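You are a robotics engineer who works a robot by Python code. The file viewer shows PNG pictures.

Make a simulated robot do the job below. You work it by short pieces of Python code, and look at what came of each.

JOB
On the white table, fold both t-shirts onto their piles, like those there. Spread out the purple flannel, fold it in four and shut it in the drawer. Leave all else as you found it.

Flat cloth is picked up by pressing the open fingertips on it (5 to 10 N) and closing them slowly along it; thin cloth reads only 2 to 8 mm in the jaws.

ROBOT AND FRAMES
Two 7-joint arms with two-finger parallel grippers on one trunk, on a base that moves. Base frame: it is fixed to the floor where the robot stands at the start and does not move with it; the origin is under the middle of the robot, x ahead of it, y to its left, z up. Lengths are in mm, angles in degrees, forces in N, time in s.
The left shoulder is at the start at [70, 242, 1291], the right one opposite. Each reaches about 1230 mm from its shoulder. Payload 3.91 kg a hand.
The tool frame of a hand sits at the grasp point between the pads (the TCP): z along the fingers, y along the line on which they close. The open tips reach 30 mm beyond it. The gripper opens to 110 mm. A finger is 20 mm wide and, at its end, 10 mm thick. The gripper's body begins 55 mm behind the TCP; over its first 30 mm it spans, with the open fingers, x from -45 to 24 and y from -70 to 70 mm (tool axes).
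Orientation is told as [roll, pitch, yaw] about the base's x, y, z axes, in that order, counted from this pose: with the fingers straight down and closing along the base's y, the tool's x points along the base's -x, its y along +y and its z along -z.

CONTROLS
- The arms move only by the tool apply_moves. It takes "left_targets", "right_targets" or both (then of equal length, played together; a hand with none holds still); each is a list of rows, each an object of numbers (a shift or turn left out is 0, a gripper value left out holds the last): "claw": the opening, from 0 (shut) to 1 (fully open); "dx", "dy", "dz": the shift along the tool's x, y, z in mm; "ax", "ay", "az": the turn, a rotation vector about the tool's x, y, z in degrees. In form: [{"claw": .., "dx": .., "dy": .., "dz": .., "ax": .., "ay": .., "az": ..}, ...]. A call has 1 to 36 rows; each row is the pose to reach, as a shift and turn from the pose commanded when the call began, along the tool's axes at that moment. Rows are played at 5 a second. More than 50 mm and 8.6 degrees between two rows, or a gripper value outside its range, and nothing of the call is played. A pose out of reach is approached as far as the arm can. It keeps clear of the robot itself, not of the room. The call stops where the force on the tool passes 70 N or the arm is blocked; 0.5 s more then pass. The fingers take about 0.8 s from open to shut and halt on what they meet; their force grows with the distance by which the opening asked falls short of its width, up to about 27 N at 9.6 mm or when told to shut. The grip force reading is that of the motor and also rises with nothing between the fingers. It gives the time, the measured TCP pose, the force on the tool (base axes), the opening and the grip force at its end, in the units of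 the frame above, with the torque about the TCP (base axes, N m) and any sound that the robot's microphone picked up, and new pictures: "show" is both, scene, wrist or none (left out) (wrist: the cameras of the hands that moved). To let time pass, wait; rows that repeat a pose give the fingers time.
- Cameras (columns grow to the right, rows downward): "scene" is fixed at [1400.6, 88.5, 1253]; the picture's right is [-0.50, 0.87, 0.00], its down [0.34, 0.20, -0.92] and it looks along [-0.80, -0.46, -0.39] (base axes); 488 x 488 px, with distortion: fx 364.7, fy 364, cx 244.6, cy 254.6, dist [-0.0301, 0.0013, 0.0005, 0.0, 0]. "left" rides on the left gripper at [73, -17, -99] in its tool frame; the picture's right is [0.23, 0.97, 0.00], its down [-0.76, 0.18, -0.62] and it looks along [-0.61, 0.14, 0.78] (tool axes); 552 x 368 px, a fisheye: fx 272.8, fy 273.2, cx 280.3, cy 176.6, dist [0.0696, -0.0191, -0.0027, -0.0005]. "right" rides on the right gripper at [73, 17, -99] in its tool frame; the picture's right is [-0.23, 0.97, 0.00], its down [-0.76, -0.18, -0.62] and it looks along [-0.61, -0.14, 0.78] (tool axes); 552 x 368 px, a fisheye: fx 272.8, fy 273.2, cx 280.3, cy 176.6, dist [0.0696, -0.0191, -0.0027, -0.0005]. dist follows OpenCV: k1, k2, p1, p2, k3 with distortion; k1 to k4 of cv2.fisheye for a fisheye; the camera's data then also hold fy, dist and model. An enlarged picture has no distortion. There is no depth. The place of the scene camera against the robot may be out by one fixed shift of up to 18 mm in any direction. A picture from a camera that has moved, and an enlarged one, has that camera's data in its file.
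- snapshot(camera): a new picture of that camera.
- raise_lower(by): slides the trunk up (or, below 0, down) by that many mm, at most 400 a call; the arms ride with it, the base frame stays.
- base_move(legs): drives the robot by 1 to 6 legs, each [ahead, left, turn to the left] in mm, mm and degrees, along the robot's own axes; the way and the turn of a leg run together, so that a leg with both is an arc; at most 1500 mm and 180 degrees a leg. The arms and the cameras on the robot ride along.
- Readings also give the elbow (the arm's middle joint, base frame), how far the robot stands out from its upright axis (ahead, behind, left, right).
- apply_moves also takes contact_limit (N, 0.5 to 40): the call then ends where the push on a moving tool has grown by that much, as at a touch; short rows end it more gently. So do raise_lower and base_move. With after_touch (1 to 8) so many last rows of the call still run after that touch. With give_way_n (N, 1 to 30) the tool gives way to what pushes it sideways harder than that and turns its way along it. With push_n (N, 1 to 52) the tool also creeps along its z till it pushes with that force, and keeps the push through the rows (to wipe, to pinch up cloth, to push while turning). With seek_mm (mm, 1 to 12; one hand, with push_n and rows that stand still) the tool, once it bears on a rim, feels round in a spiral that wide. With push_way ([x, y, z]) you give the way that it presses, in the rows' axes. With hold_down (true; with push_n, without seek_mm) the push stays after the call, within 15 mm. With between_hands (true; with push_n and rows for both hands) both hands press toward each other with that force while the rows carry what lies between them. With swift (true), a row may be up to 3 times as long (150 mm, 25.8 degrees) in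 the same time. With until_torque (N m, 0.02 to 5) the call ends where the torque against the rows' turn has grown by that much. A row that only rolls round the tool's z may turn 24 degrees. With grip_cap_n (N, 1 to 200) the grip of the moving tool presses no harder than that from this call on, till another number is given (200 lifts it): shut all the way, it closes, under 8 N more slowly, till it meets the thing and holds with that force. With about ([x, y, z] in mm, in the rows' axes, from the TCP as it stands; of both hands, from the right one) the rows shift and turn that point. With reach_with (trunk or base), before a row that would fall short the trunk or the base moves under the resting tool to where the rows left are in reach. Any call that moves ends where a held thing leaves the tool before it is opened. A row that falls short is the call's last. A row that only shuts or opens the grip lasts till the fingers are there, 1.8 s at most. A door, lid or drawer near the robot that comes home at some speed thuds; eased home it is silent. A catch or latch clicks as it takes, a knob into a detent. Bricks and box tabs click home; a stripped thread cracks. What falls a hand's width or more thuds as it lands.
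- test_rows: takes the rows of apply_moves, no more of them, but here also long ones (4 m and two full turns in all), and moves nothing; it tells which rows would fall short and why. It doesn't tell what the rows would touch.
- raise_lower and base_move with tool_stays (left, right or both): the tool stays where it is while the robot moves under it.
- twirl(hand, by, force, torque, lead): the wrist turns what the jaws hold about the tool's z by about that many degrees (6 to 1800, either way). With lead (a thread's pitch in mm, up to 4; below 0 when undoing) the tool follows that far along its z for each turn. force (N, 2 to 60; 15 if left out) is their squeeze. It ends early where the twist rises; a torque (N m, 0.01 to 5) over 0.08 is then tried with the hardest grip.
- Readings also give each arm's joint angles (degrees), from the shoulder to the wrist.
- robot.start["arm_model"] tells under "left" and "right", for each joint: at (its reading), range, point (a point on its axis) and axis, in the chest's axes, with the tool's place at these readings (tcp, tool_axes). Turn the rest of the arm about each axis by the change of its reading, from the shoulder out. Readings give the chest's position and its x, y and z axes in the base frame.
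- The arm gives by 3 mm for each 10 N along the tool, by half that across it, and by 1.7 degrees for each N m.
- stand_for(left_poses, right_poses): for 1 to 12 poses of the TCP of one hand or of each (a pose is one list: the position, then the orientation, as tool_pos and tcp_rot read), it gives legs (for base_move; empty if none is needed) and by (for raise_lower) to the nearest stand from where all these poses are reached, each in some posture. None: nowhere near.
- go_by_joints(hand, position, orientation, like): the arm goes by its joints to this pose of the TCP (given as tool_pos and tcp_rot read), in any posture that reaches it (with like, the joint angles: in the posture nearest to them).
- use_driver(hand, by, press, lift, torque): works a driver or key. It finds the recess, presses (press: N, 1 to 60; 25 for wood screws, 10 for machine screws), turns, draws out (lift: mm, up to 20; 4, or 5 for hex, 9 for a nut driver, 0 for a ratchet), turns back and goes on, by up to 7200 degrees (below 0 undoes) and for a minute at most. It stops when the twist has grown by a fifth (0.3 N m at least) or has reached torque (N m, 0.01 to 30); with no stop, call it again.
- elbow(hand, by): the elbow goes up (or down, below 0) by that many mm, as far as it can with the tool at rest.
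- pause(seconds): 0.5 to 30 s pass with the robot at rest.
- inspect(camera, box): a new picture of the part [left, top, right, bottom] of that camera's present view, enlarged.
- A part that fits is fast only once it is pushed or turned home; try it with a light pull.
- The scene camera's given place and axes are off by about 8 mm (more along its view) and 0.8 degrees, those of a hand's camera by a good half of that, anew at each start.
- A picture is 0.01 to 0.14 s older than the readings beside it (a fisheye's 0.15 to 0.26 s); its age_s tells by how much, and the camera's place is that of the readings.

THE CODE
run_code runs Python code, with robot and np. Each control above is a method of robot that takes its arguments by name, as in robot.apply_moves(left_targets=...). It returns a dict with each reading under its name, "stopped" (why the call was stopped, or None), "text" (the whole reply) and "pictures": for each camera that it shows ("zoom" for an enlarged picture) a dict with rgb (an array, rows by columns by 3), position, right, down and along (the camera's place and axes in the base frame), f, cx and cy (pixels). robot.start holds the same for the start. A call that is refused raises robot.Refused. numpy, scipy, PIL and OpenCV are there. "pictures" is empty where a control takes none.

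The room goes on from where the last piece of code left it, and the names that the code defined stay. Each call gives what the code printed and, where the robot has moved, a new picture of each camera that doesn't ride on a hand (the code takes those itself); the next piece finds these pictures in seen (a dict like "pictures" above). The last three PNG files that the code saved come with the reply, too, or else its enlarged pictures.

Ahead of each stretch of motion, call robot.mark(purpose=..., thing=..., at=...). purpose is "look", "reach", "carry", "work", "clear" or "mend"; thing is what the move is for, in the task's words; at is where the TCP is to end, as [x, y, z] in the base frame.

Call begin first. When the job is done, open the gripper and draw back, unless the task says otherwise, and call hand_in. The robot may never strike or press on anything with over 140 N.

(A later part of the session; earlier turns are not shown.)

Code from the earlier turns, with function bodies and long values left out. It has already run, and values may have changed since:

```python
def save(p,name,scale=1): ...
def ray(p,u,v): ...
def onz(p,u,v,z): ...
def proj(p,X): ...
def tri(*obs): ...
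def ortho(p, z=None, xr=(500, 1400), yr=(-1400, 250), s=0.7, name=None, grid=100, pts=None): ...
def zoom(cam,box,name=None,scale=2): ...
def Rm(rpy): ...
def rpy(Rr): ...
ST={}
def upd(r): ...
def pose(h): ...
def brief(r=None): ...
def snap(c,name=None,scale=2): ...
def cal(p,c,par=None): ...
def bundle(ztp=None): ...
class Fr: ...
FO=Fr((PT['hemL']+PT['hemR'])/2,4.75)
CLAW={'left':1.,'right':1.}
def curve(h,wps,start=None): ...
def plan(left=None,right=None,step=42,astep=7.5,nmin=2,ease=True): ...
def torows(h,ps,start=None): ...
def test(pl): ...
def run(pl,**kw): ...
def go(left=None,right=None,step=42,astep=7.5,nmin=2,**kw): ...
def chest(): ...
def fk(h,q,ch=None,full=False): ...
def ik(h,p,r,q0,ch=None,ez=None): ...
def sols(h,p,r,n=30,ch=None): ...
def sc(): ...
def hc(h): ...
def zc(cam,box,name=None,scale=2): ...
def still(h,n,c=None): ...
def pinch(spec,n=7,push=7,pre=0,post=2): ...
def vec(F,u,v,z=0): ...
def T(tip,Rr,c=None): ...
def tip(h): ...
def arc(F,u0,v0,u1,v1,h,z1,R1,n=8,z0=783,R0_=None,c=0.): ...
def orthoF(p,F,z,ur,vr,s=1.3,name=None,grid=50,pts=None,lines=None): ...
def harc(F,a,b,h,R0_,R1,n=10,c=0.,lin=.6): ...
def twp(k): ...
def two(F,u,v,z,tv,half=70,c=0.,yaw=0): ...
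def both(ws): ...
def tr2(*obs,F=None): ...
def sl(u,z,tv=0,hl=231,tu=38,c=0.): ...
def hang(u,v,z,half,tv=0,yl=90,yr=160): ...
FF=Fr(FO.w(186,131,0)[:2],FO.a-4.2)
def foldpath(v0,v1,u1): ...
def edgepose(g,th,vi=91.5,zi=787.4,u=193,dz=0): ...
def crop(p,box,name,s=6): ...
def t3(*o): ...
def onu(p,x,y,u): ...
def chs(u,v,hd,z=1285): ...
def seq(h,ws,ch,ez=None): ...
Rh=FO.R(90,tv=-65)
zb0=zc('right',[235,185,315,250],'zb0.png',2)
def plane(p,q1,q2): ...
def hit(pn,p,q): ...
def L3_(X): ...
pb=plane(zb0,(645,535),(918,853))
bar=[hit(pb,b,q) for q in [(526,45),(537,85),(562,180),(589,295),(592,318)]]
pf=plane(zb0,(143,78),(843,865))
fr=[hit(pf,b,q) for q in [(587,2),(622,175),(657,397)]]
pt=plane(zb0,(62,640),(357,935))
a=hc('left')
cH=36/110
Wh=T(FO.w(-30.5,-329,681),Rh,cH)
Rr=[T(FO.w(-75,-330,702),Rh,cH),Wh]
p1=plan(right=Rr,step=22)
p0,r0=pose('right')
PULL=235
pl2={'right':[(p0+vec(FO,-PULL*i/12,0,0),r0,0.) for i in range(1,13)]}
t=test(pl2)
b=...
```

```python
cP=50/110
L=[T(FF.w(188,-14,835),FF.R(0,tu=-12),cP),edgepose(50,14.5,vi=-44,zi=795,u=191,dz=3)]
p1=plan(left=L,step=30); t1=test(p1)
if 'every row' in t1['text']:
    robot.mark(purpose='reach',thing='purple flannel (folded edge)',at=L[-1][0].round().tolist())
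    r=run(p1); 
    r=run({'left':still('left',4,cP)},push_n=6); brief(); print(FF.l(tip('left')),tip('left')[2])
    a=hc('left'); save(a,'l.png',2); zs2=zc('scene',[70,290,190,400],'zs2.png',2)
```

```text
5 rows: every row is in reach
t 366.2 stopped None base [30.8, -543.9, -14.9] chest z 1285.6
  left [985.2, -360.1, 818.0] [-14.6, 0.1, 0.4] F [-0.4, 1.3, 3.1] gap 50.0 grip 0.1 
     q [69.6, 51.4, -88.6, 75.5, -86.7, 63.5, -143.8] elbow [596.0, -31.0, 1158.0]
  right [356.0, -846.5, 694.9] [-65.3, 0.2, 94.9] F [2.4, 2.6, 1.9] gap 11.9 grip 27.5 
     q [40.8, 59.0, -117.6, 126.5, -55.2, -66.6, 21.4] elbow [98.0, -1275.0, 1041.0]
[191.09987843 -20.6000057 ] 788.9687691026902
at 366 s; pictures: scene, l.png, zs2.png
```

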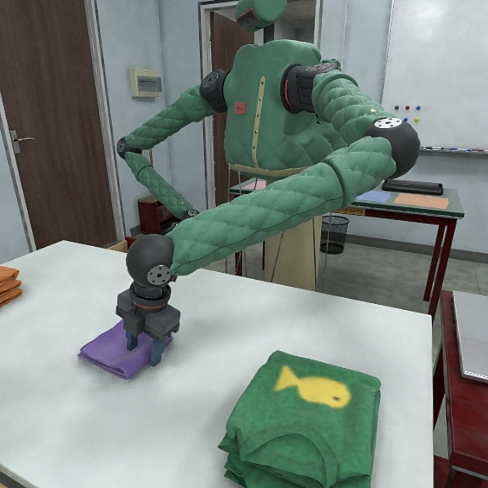

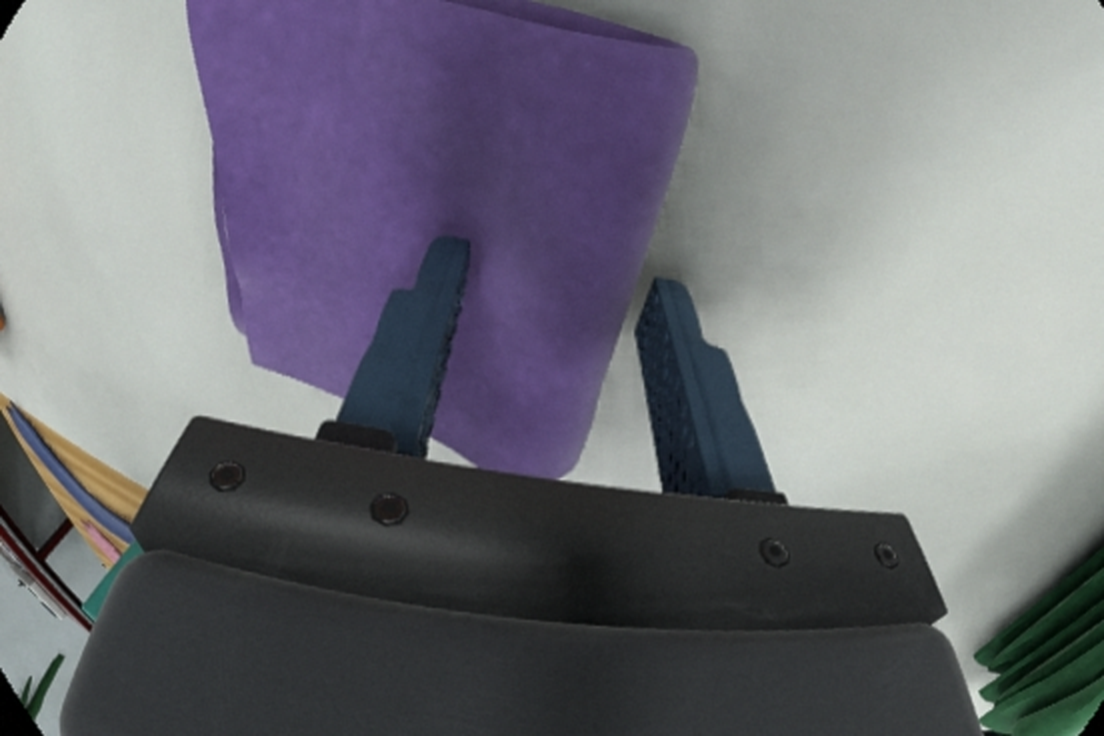

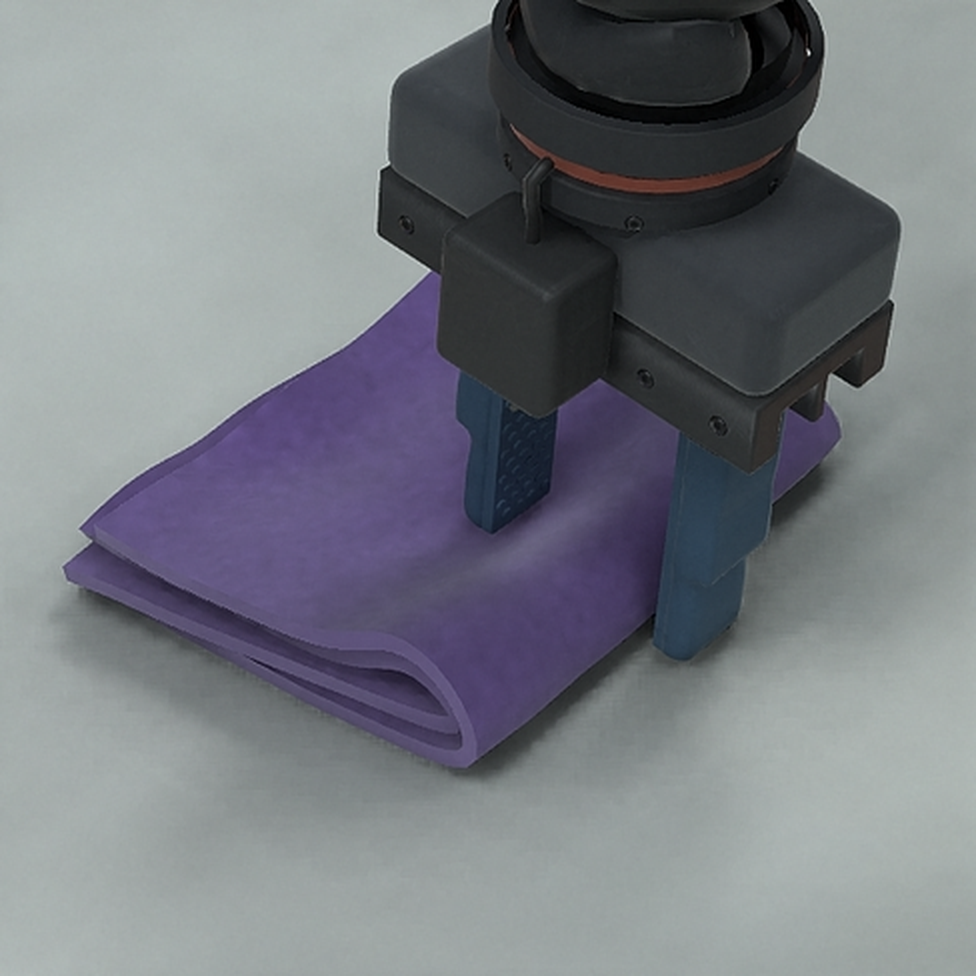

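```python
ps=[]
for g in (42,34,26,18,0):
    gg=max(g,16); th=min(25,np.degrees(np.arcsin(15/(gg+9))))
    p,r_,c=edgepose(gg,th,vi=-44.5,zi=795.2,u=191); ps.append((p,r_,g/110))
ps+= [ps[-1]]
r=run({'left':ps},push_n=6); brief(); print(FF.l(tip('left')),tip('left')[2])
a=hc('left'); save(a,'l.png',2); zs2=zc('scene',[70,290,190,400],'zs2.png',2)
```

```text
t 368.4 stopped None base [30.8, -543.9, -14.9] chest z 1285.5
  left [985.2, -371.9, 817.4] [-25.3, 0.1, 0.8] F [-0.8, 0.9, 3.7] gap 14.7 grip 26.1 
     q [65.6, 52.2, -83.7, 74.7, -78.4, 58.9, -150.2] elbow [585.0, -23.0, 1140.0]
  right [355.9, -846.4, 694.9] [-65.3, 0.2, 94.8] F [1.9, 2.3, 2.0] gap 11.9 grip 27.2 
     q [40.8, 59.0, -117.6, 126.5, -55.2, -66.6, 21.4] elbow [98.0, -1275.0, 1041.0]
[191.06567835 -37.65836026] 790.2775648200602
at 368 s; pictures: scene, l.png, zs2.png
```

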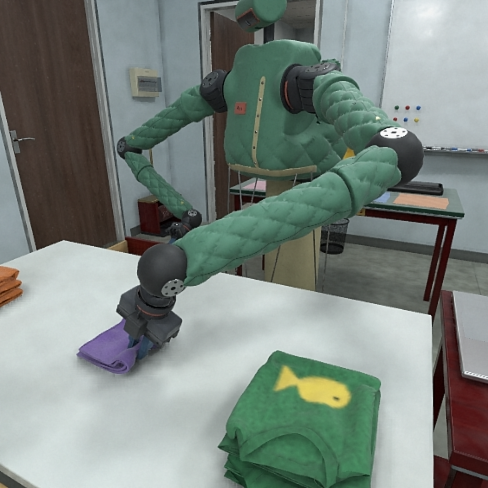

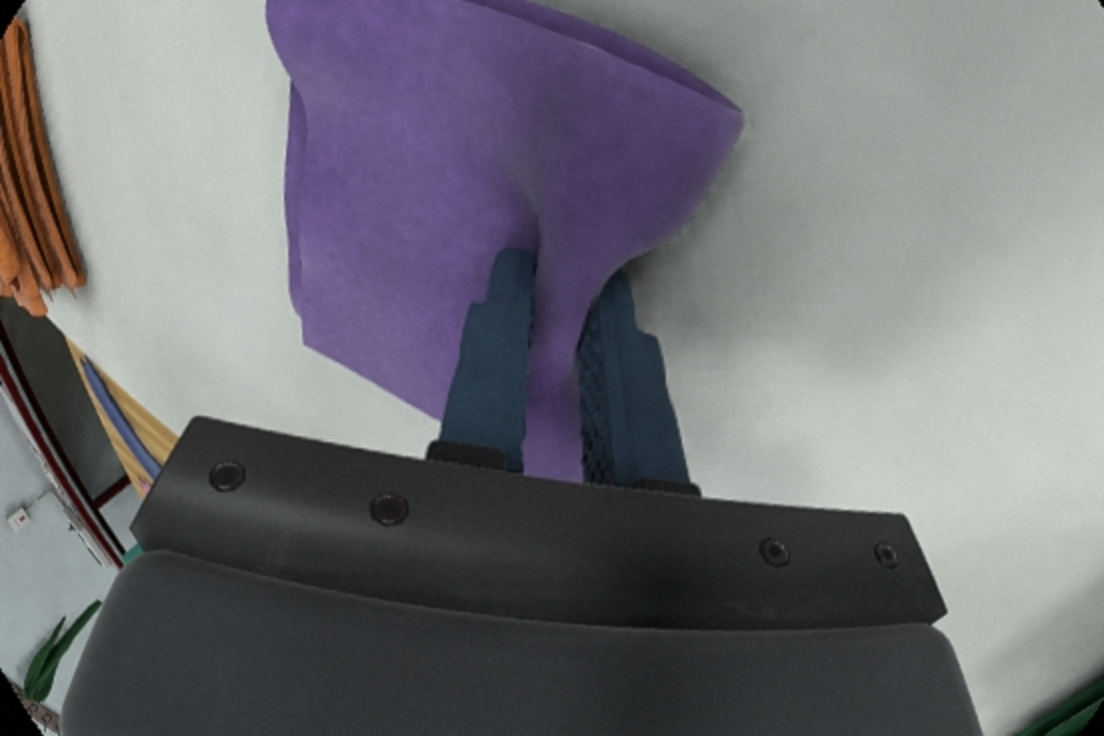

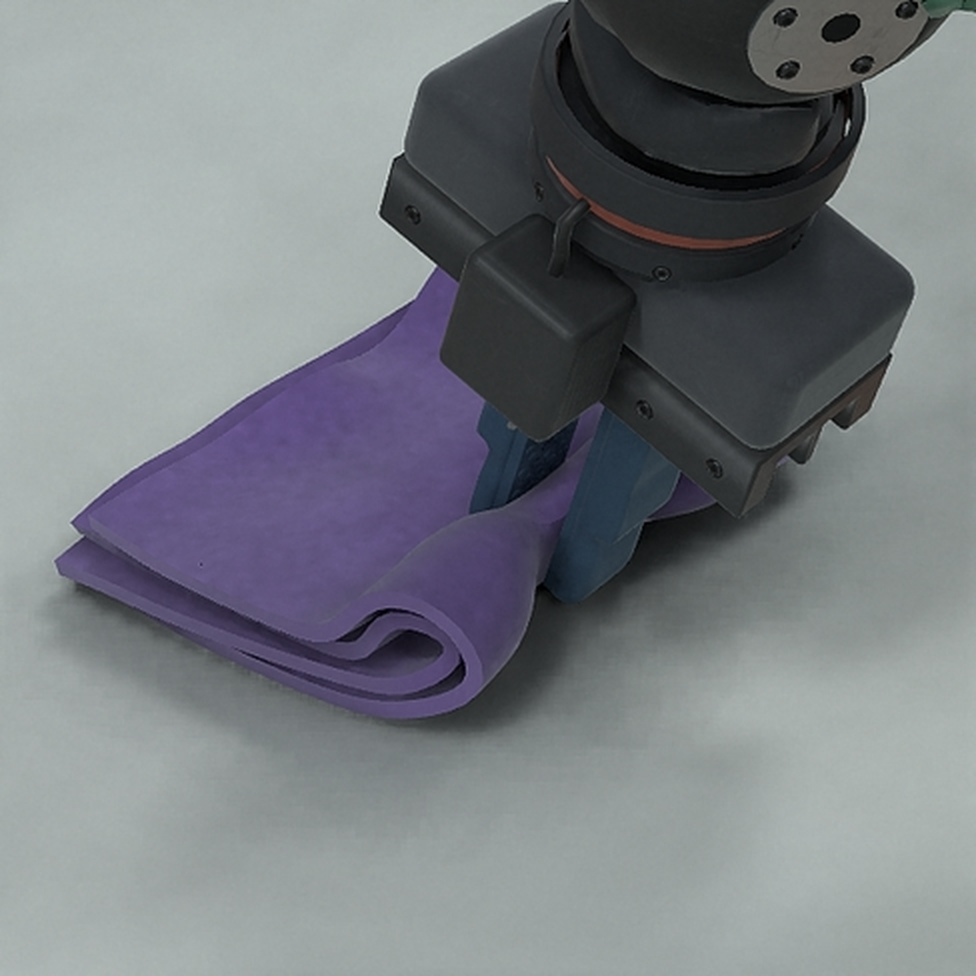

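```python
Rc=FO.R(0,tu=-25)
L=[T(FF.w(190,-38,840),FF.R(0,tu=-25),0.),T(FF.w(175,-55,905),FF.R(0,tu=-25),0.),T(FO.w(200,-60,945),Rc,0.),T(FO.w(0,-240,940),Rc,0.),T(FO.w(-128,-335,900),Rc,0.)]
p1=plan(left=L,step=36); t1=test(p1)
if 'every row' in t1['text']:
    robot.mark(purpose='carry',thing='purple flannel (to the drawer)',at=T(FO.w(-128,-315,668),Rc)[0].round().tolist())
    r=run(p1); brief()
    a=hc('left'); save(a,'l.png',2); zs2=zc('scene',[80,150,260,290],'zs2.png',2)
```

```text
22 rows: every row is in reach
t 373.2 stopped None base [30.8, -543.9, -14.8] chest z 1285.3
  left [516.8, -828.2, 922.0] [-24.5, -0.1, 4.5] F [0.0, 0.2, 0.5] gap 10.1 grip 26.2 
     q [69.3, 23.8, -92.3, 121.2, -123.7, 69.1, -60.6] elbow [668.0, -274.0, 1103.0]
  right [355.8, -846.5, 694.9] [-65.4, 0.2, 94.9] F [2.0, 4.1, 3.0] gap 11.9 grip 27.1 
     q [40.8, 58.9, -117.6, 126.6, -55.2, -66.7, 21.3] elbow [98.0, -1275.0, 1041.0]
at 374 s; pictures: scene, l.png, zs2.png
```

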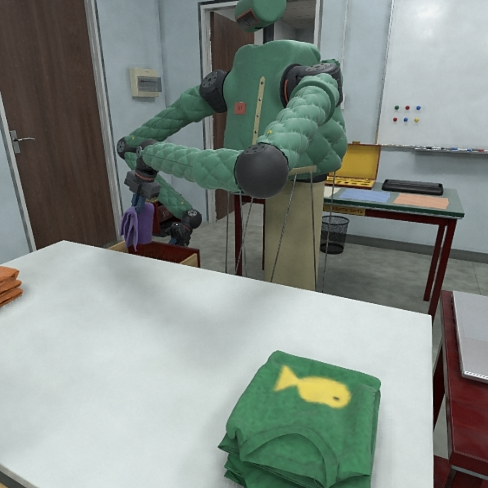

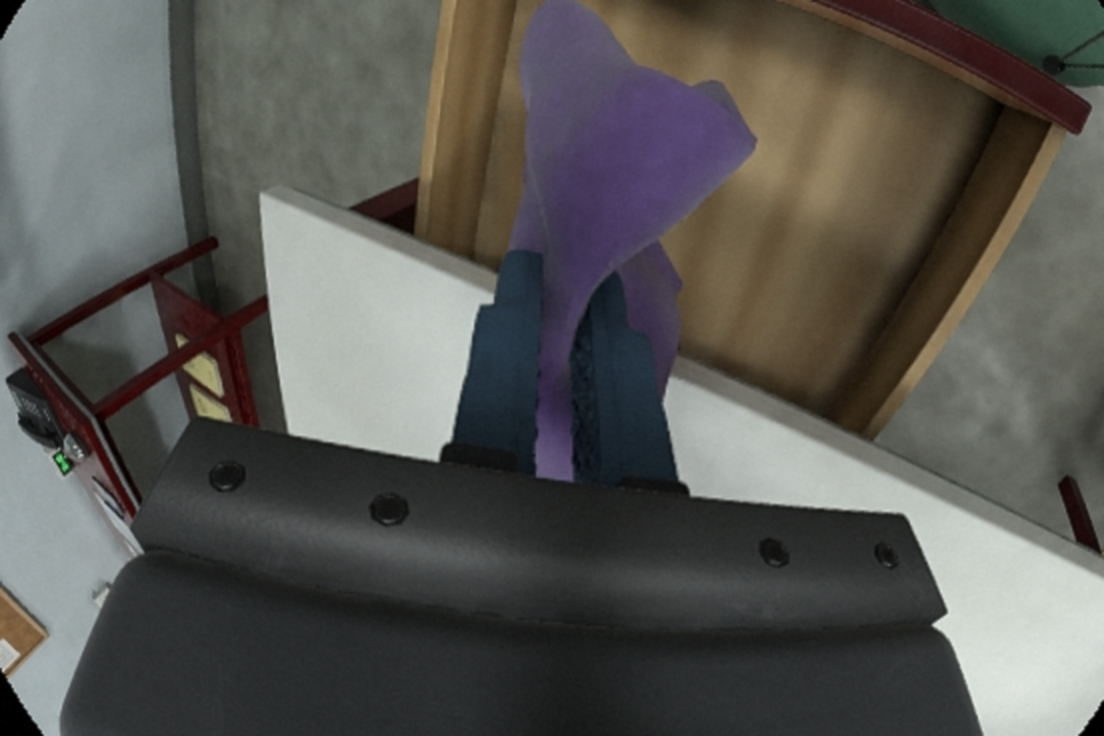

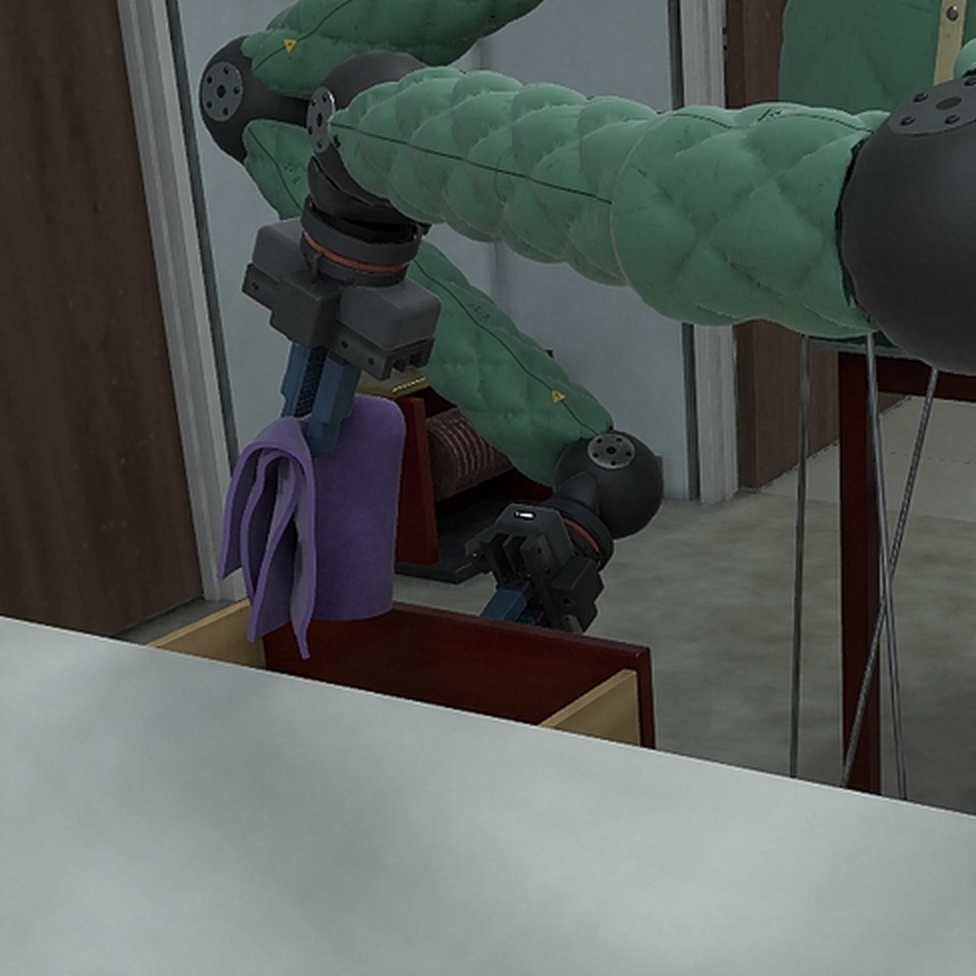

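```python
print(L3_(tip('left')))
print('front top-left inner',L3_(tr2((zs2,648,649),(a,1076,134))))
print('wall top at front',L3_(tr2((zs2,630,672),(a,1055,127))))
for u in (-222,-226): print('floor corner',onu(a,1002/2,107/2,u),'wall inner top',onu(a,1050/2,123/2,u))
def onv(p,x,y,v):
    o,d=ray(p,x,y); lo=FO.l(o); ld=FO.l(o+d)-lo; s=(v-lo[1])/ld[1]; X=o+d*s; return np.r_[FO.l(X),X[2]].round()
for z in (650,660):
    print(z,[L3_(onz(a,x/2,y/2,z)) for x,y in [(1002,107),(830,415),(475,255),(516,10)]])
print([L3_(onz(a,x/2,y/2,733)) for x,y in [(1050,123),(865,435),(428,235),(456,10)]])
for q in [(682,288),(660,240),(670,380)]: print(L3_(tr2((zs2,305,657),(a,*q))))
for q in [(512,245),(525,190)]: print(L3_(tr2((zs2,222,577),(a,*q))),L3_(tr2((zs2,253,640),(a,*q))))
print(L3_(tr2((zs2,398,405),(a,755,145))))
zs3=zc('scene',[110,195,170,255],'zs3.png',2)
```

```text
[-129.9 -336.1  894.7]
world [ 401.8 -669.4  740.2] frame [-231. -156.] z 740.2 err [6.1, 6.1]
front top-left inner [-231.3 -155.9  740.2]
world [ 406.7 -677.6  725.4] frame [-227. -165.] z 725.4 err [2.3, 2.3]
wall top at front [-227.1 -164.5  725.4]
floor corner [-222. -185.  691.] wall inner top [-222. -192.  777.]
floor corner [-226. -161.  619.] wall inner top [-226. -169.  723.]
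650 [array([-224.3, -171. ,  650. ]), array([  31.7, -168. ,  650. ]), array([  31. , -492.1,  650. ]), array([-173.6, -493.5,  650. ])]
660 [array([-223.7, -174.4,  660. ]), array([  25.4, -171.5,  660. ]), array([  24.7, -486.8,  660. ]), array([-174.5, -488.2,  660. ])]
[array([-225.3, -172.8,  733. ]), array([ -18.8, -169.8,  733. ]), array([ -21.7, -487.5,  733. ]), array([-173.2, -488.3,  733. ])]
world [ 568.  -809.9  769.4] frame [ -77. -310.] z 769.4 err [1.0, 1.0]
[ -77.3 -309.7  769.4]
world [ 552.4 -829.7  760.4] frame [ -94. -328.] z 760.4 err [3.1, 3.1]
[ -94.5 -328.2  760.4]
world [ 600.7 -786.6  788.8] frame [ -43. -289.] z 788.8 err [10.2, 10.2]
[ -42.8 -289.2  788.8]
world [ 563.7 -885.   811.1] frame [ -88. -384.] z 811.1 err [4.6, 4.6]
world [ 568.6 -881.1  779.1] frame [ -83. -381.] z 779.1 err [22.8, 22.8]
[ -87.8 -384.2  811.1] [ -82.6 -380.7  779.1]
world [ 546.1 -897.   799.9] frame [-106. -395.] z 799.9 err [2.3, 2.3]
world [ 549.3 -895.   764.9] frame [-103. -393.] z 764.9 err [15.5, 15.5]
[-106.3 -394.7  799.9] [-103.  -393.   764.9]
world [ 461.9 -808.4  909.1] frame [-183. -299.] z 909.1 err [0.2, 0.2]
[-182.9 -299.4  909.1]
at 374 s; pictures: zs3.png
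```

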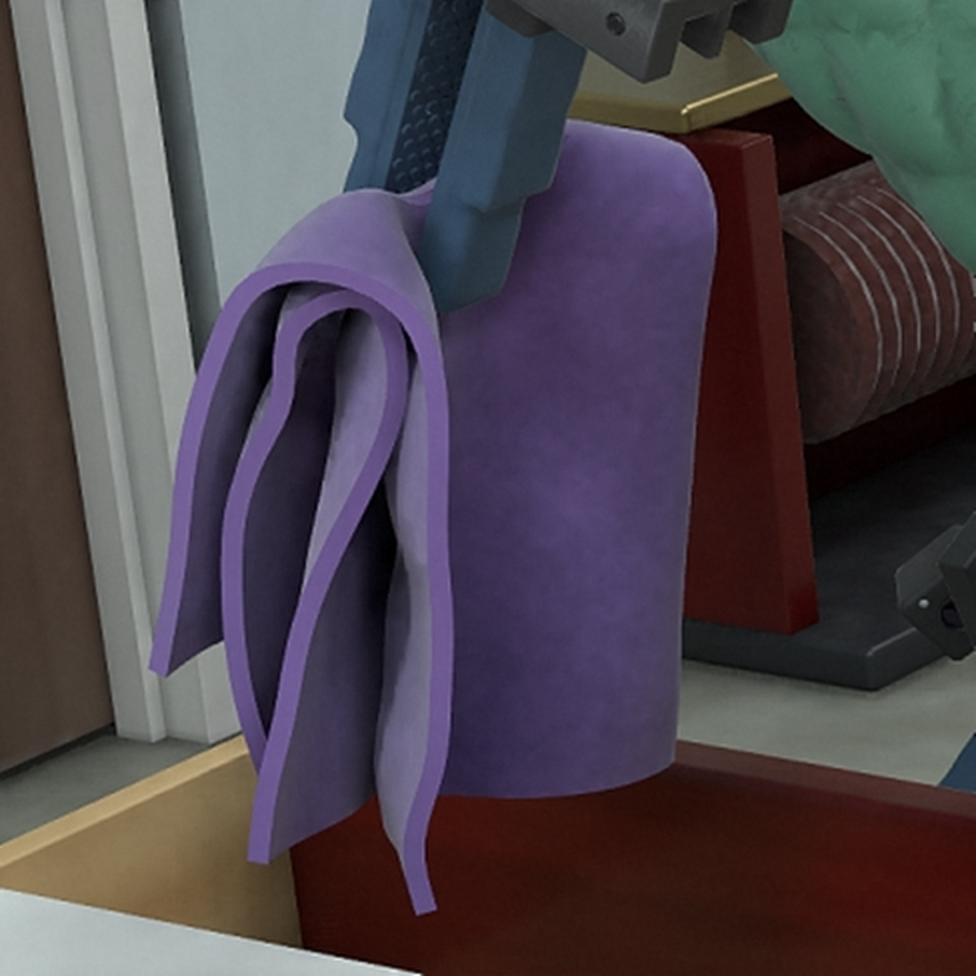

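```python
pts=[(-382,850,-31),(-410,802,-38),(-414,782,-40),(-386,765,-38),(-354,739,-35),(-324,702,-30),(-304,675,-25),(-300,667,-25)]
L=[T(FO.w(-129,v,z),FO.R(0,tu=tu),0.) for v,z,tu in pts]
p1=plan(left=L,step=20,astep=5); t1=test(p1)
q=np.array(ST['left_joint angles'],float)
for p,r_,c in p1['left'][::3]+[p1['left'][-1]]:
    q,e=ik('left',p,r_,q); pts_=fk('left',q,None,True)[2]; print(q.round(),L3_(pts_[3]).round(),L3_(pts_[5]).round())
```

```text
15 rows: every row is in reach
[  68.   23.  -92.  119. -125.   68.  -61.] [  64.  211. 1095.] [-130. -251. 1085.]
[  63.   21.  -93.  114. -133.   60.  -62.] [  46.  197. 1051.] [-129. -271. 1025.]
[  57.   20.  -94.  109. -141.   50.  -62.] [  19.  203. 1002.] [-129. -273.  952.]
[  56.   24.  -96.  111. -141.   51.  -63.] [  17.  240. 1000.] [-129. -232.  924.]
[  56.   26.  -99.  110. -140.   53.  -65.] [ 14. 254. 998.] [-129. -213.  888.]
[  56.   26. -101.  109. -139.   55.  -65.] [ 11. 256. 994.] [-129. -207.  866.]
at 374 s; pictures: scene
```

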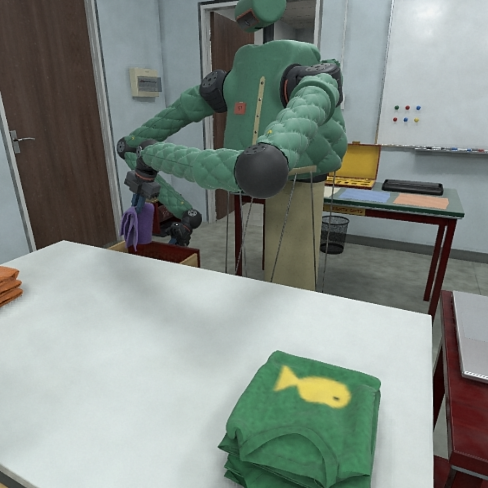

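```python
p1=plan(left=L[:5],step=20,astep=5)
r=run(p1); brief()
a=hc('left'); save(a,'l.png',2); zl=zc('left',[140,0,380,200],'zl.png',2)
```

```text
t 376.9 stopped None base [30.8, -543.9, -14.9] chest z 1285.4
  left [519.0, -841.3, 763.2] [-35.1, 0.0, 4.7] F [0.1, -0.2, 0.4] gap 10.1 grip 26.8 
     q [56.2, 25.0, -96.6, 111.8, -141.9, 51.0, -62.9] elbow [615.0, -249.0, 1000.0]
  right [355.6, -846.6, 694.9] [-65.4, 0.1, 94.9] F [1.2, 4.0, 3.4] gap 11.9 grip 26.9 
     q [40.8, 58.9, -117.6, 126.6, -55.2, -66.6, 21.3] elbow [98.0, -1275.0, 1041.0]
at 377 s; pictures: scene, l.png, zl.png
```

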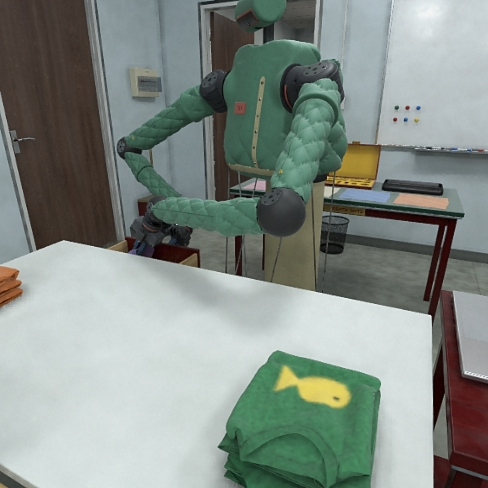

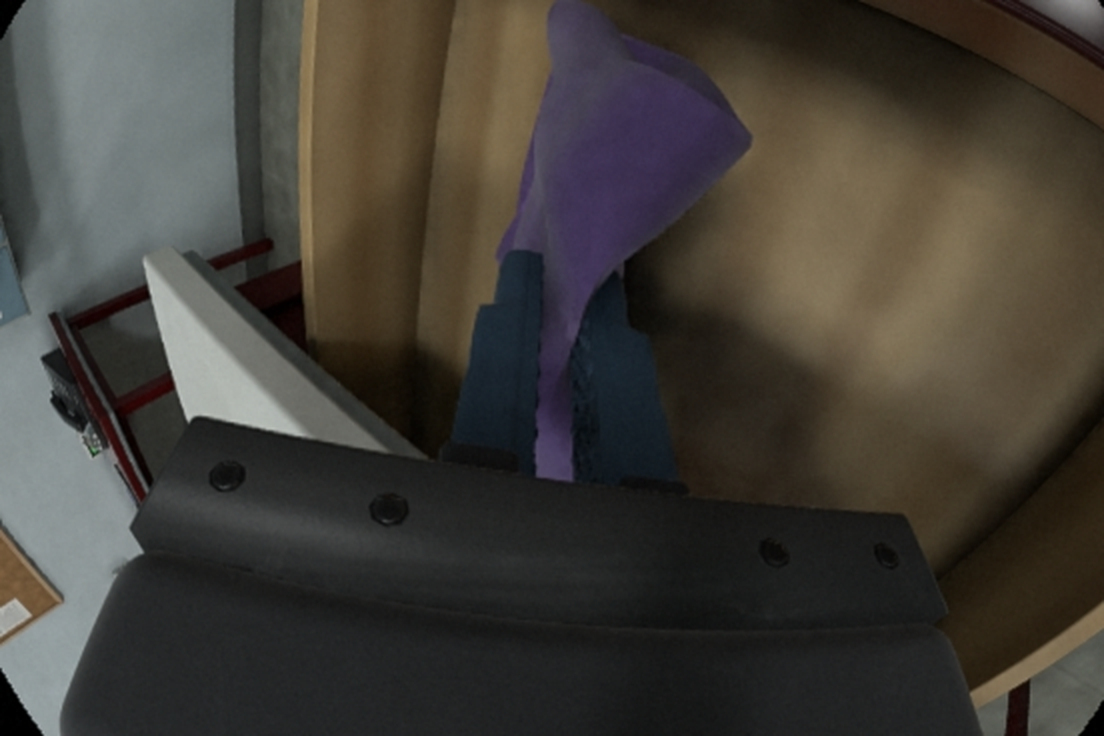

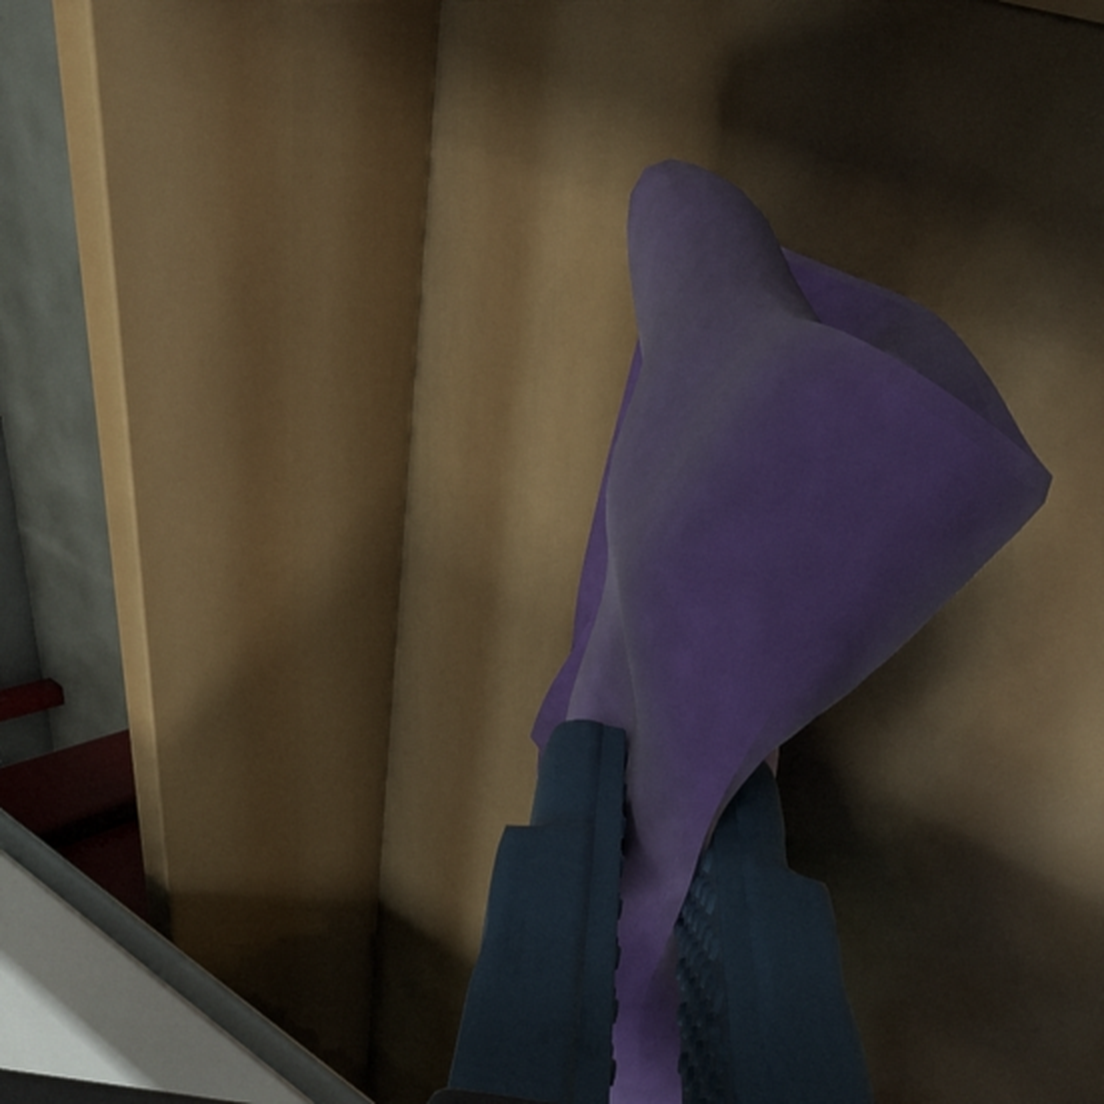

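```python
for z in (645,652,660): print(z,[L3_(onz(a,x/2,y/2,z)) for x,y in [(455,5),(418,300),(940,585),(1100,420)]])
p1=plan(left=L[5:],step=15,astep=5); t1=test(p1)
if 'every row' in t1['text']:
    r=run(p1); brief(); print(L3_(tip('left')))
    a=hc('left'); save(a,'l.png',2)
```

```text
645 [array([-178.7, -498.7,  645. ]), array([   1.1, -499.6,  645. ]), array([ -27.7, -162.7,  645. ]), array([-139.1, -165.4,  645. ])]
652 [array([-179.5, -491.8,  652. ]), array([  -5.6, -492.7,  652. ]), array([ -33.6, -167. ,  652. ]), array([-141.2, -169.6,  652. ])]
660 [array([-180.4, -483.9,  660. ]), array([ -13.4, -484.8,  660. ]), array([ -40.2, -171.9,  660. ]), array([-143.6, -174.4,  660. ])]
6 rows: every row is in reach
t 378.8 stopped None base [30.8, -543.9, -14.9] chest z 1285.2
  left [514.4, -791.8, 695.1] [-25.0, -0.1, 4.8] F [-0.1, -0.1, 4.3] gap 10.1 grip 26.5 
     q [55.9, 25.9, -101.3, 109.4, -139.6, 54.7, -64.7] elbow [610.9, -238.0, 996.0]
  right [355.6, -846.6, 694.9] [-65.4, 0.1, 94.9] F [1.3, 3.5, 3.4] gap 11.9 grip 27.4 
     q [40.8, 59.0, -117.6, 126.6, -55.2, -66.6, 21.3] elbow [98.0, -1275.0, 1041.0]
[-129.2 -299.9  667.9]
at 379 s; pictures: scene, l.png
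```

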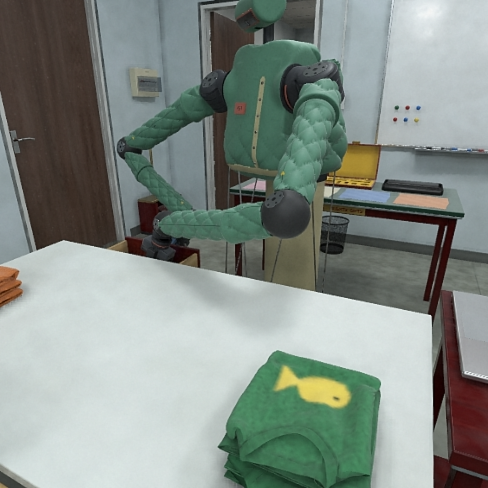

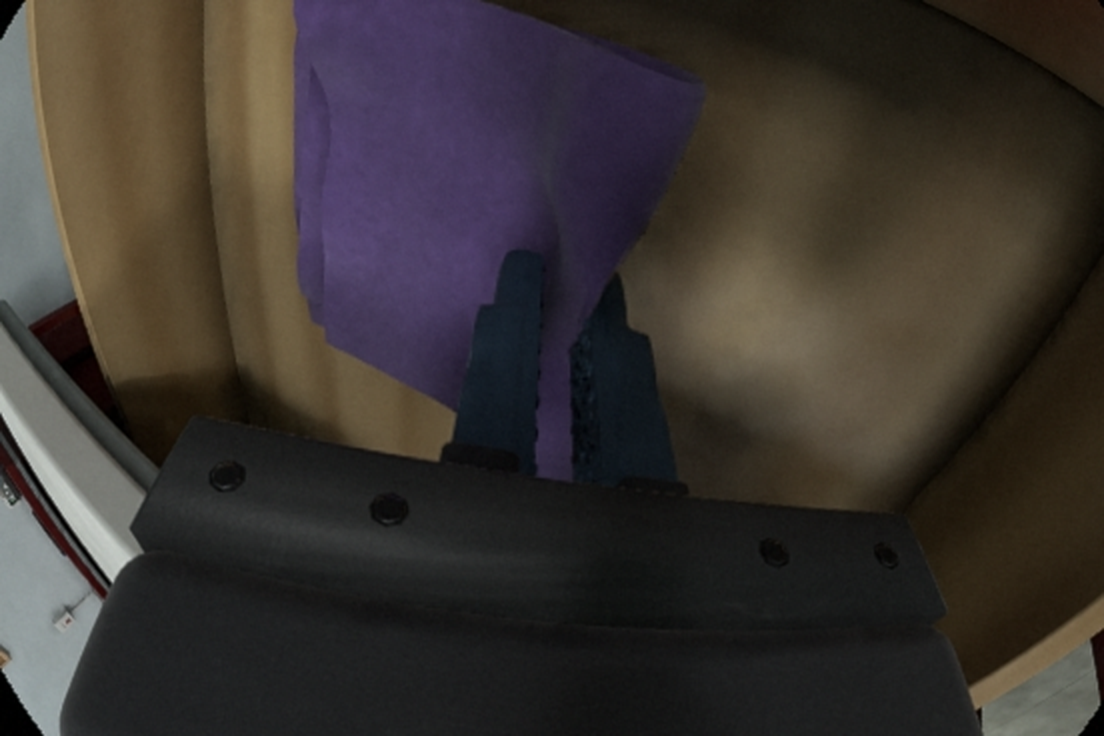

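```python
L1=[T(FO.w(-129,-287,671),FO.R(0,tu=-15),40/110)]
L2=[T(FO.w(-129,-276,705),FO.R(0,tu=-13),.42),T(FO.w(-129,-275,770),FO.R(0,tu=-8),.45),T(FO.w(-125,-270,840),FO.R(0,tu=-3),.45)]
p1=plan(left=L1,nmin=4,astep=4); t1=test(p1)
if 'every row' in t1['text']:
    robot.mark(purpose='clear',thing='purple flannel (in the drawer)',at=L2[-1][0].round().tolist())
    r=run(p1); brief()
    p2=plan(left=L2,step=30); t2=test(p2)
    if 'every row' in t2['text']: r=run(p2); brief()
    a=hc('left'); save(a,'l.png',2); zl=zc('left',[130,0,350,160],'zl.png',2)
```

```text
4 rows: every row is in reach
t 380.5 stopped None base [30.8, -543.9, -14.9] chest z 1285.1
  left [513.9, -784.8, 698.9] [-15.1, -0.1, 4.7] F [0.0, 0.3, 0.9] gap 40.2 grip 0.1 
     q [58.8, 23.4, -102.7, 108.6, -132.8, 63.6, -65.3] elbow [626.0, -265.0, 1013.0]
  right [355.5, -846.6, 694.9] [-65.4, 0.1, 94.9] F [1.5, 4.9, 3.1] gap 11.9 grip 27.2 
     q [40.8, 59.0, -117.6, 126.6, -55.2, -66.6, 21.3] elbow [98.0, -1275.0, 1041.0]
6 rows: every row is in reach
t 382.1 stopped None base [30.8, -543.9, -14.8] chest z 1285.0
  left [517.3, -773.7, 870.2] [-2.9, -0.1, 4.9] F [-0.2, 0.2, 0.9] gap 49.3 grip 0.1 
     q [71.0, 22.1, -97.3, 117.7, -114.0, 83.3, -62.3] elbow [673.0, -291.0, 1112.0]
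  right [355.5, -846.7, 694.9] [-65.4, 0.1, 94.9] F [0.6, 3.3, 3.8] gap 11.9 grip 27.4 
     q [40.8, 59.0, -117.6, 126.6, -55.2, -66.6, 21.3] elbow [98.0, -1275.0, 1041.0]
at 382 s; pictures: scene, l.png, zl.png
```

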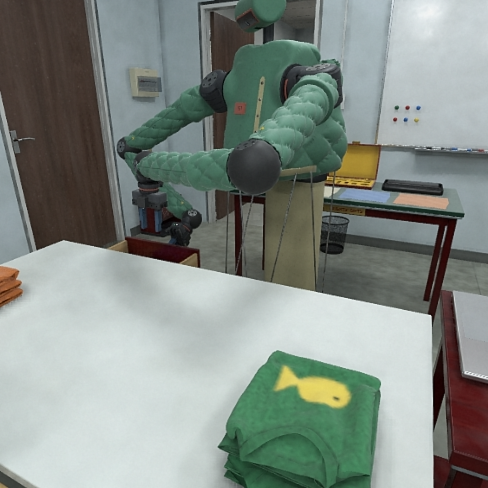

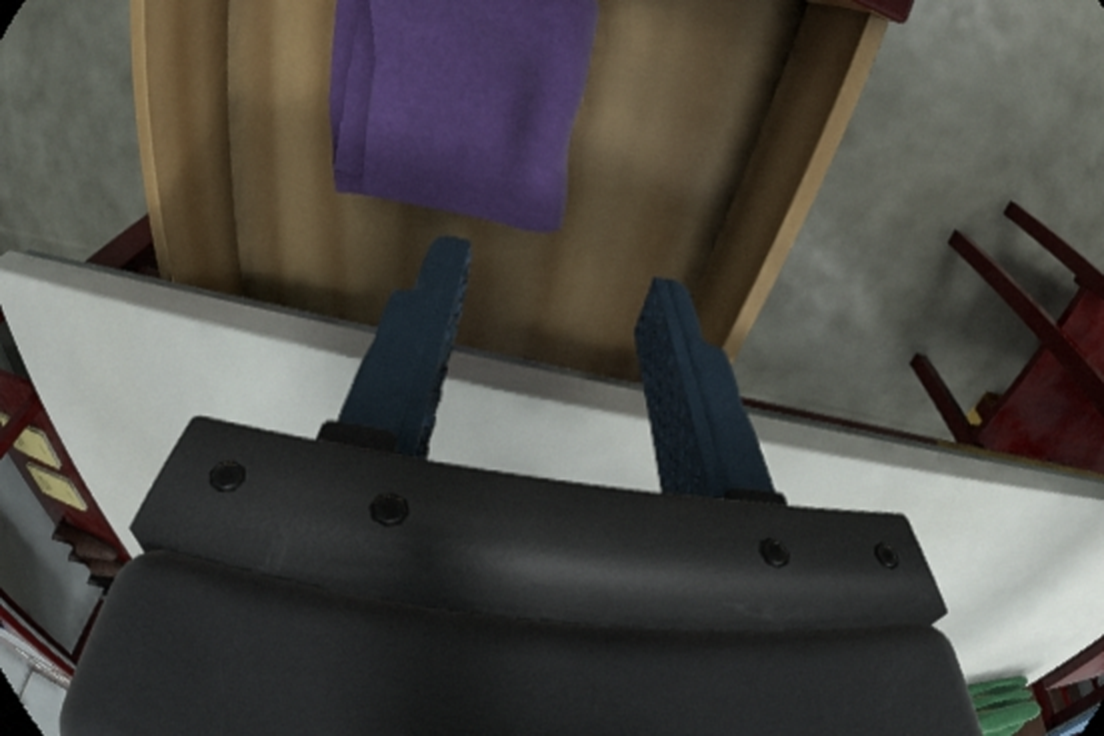

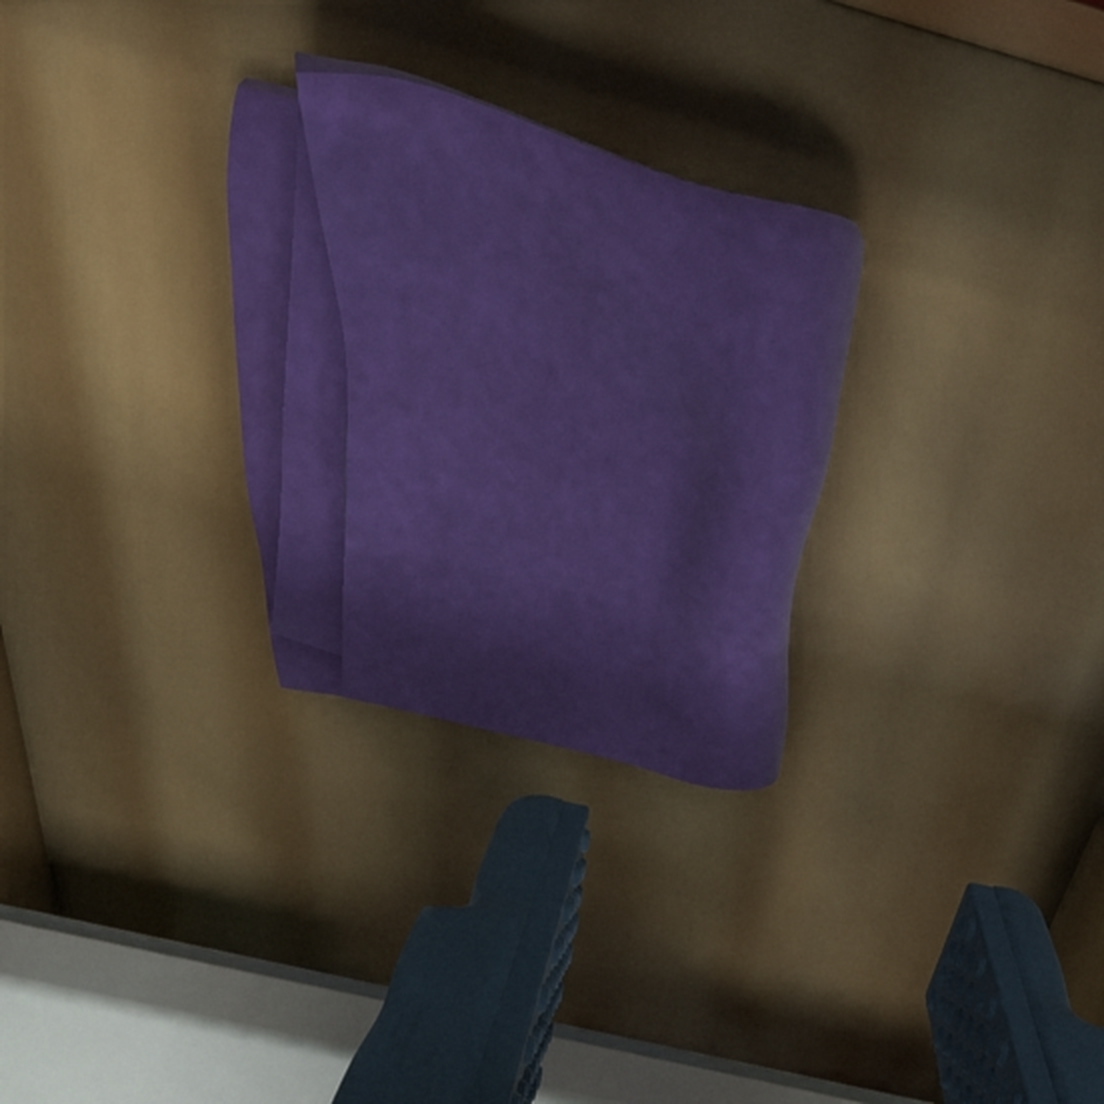

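```python
o1=orthoF(zl,FO,668,(-230,-30),(-440,-230),s=4.5,name='o1.png',grid=20)
```

```text
at 382 s; pictures: o1.png
```

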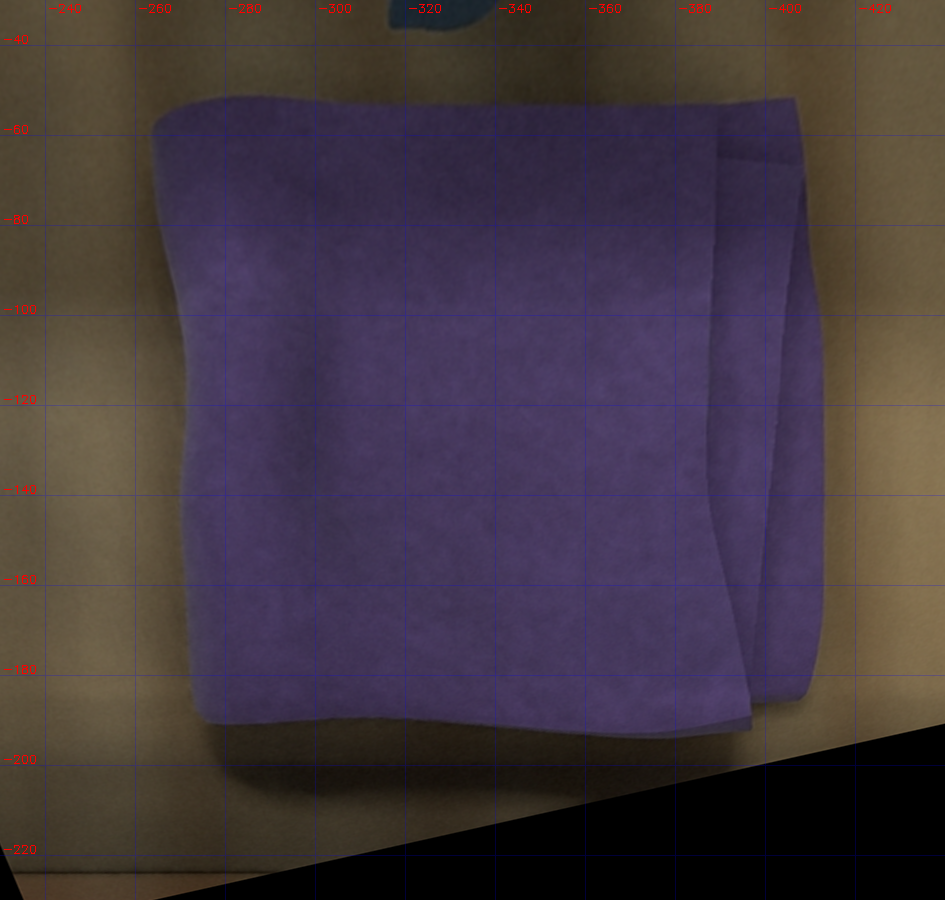

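```python
home=np.array([589.6,-826.8,694.8]); p0,r0=pose('right'); dv=(home-p0)/np.linalg.norm(home-p0)
Rr=[(p0+(home-20*dv-p0)*.4,r0,0.),(home-20*dv,r0,0.)]
L=[T(FO.w(-118,-215,915),FO.R(0),.7),T(FO.w(-100,-40,985),FO.R(0),1.)]
p1=plan(left=L,right=Rr,step=22); t1=test(p1)
if 'every row' in t1['text']:
    robot.mark(purpose='work',thing='drawer (push it shut)',at=home.round().tolist())
    r=run(p1); brief()
    p0,r0=pose('right')
    n=6; end=home+5*dv
    r=run({'right':[(p0+(end-p0)*i/n,r0,0.) for i in range(1,n+1)]},contact_limit=9); brief()
    print('past home by',(pose('right')[0]-home)@dv); print([l for l in r['text'].split('\n') if 'sound' in l or 'stop' in l])
    b=hc('right'); save(b,'r.png',2)
```

```text
13 rows: every row is in reach
t 385.1 stopped None base [30.8, -544.0, -14.9] chest z 1285.0
  left [524.0, -541.9, 1015.2] [-0.2, 0.3, 4.6] F [0.0, 0.4, 1.4] gap 107.8 grip 0.0 
     q [80.2, 49.7, -91.2, 140.2, -100.8, 89.0, -69.6] elbow [621.0, -50.0, 1219.0]
  right [568.2, -828.9, 694.9] [-65.2, 0.1, 94.9] F [-2.7, -0.9, 2.8] gap 11.9 grip 26.6 
     q [51.5, 47.7, -110.2, 114.6, -36.4, -57.6, 18.0] elbow [222.0, -1237.0, 1032.0]
STOPPED stopped in row 6 (right hand): the force on the tool changed by as much as was asked; the commanded pose now lies on the row's line, as far along as the tool got
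t 387.0 stopped stopped in row 6 (right hand): the force on the tool changed by as much as was asked; the commanded pose now lies on the row's line, as far along as the tool got base [30.9, -543.9, -14.8] chest z 1285.3
  left [524.1, -541.5, 1015.2] [-0.2, 0.3, 4.7] F [0.2, 0.3, 1.1] gap 107.8 grip 0.1 
     q [80.1, 49.7, -91.2, 140.2, -100.8, 89.0, -69.6] elbow [621.0, -50.0, 1219.0]
  right [589.5, -827.1, 694.8] [-65.2, 0.2, 94.9] F [-0.9, 0.2, 2.4] gap 11.9 grip 27.1 
     q [52.4, 46.5, -109.6, 112.9, -35.0, -56.7, 17.9] elbow [235.0, -1231.0, 1032.0]
past home by -0.12505090964330368
["stopped in row 6 (right hand): the force on the tool changed by as much as was asked; the commanded pose now lies on the row's line, as far along as the tool got"]
at 387 s; pictures: scene, r.png
```

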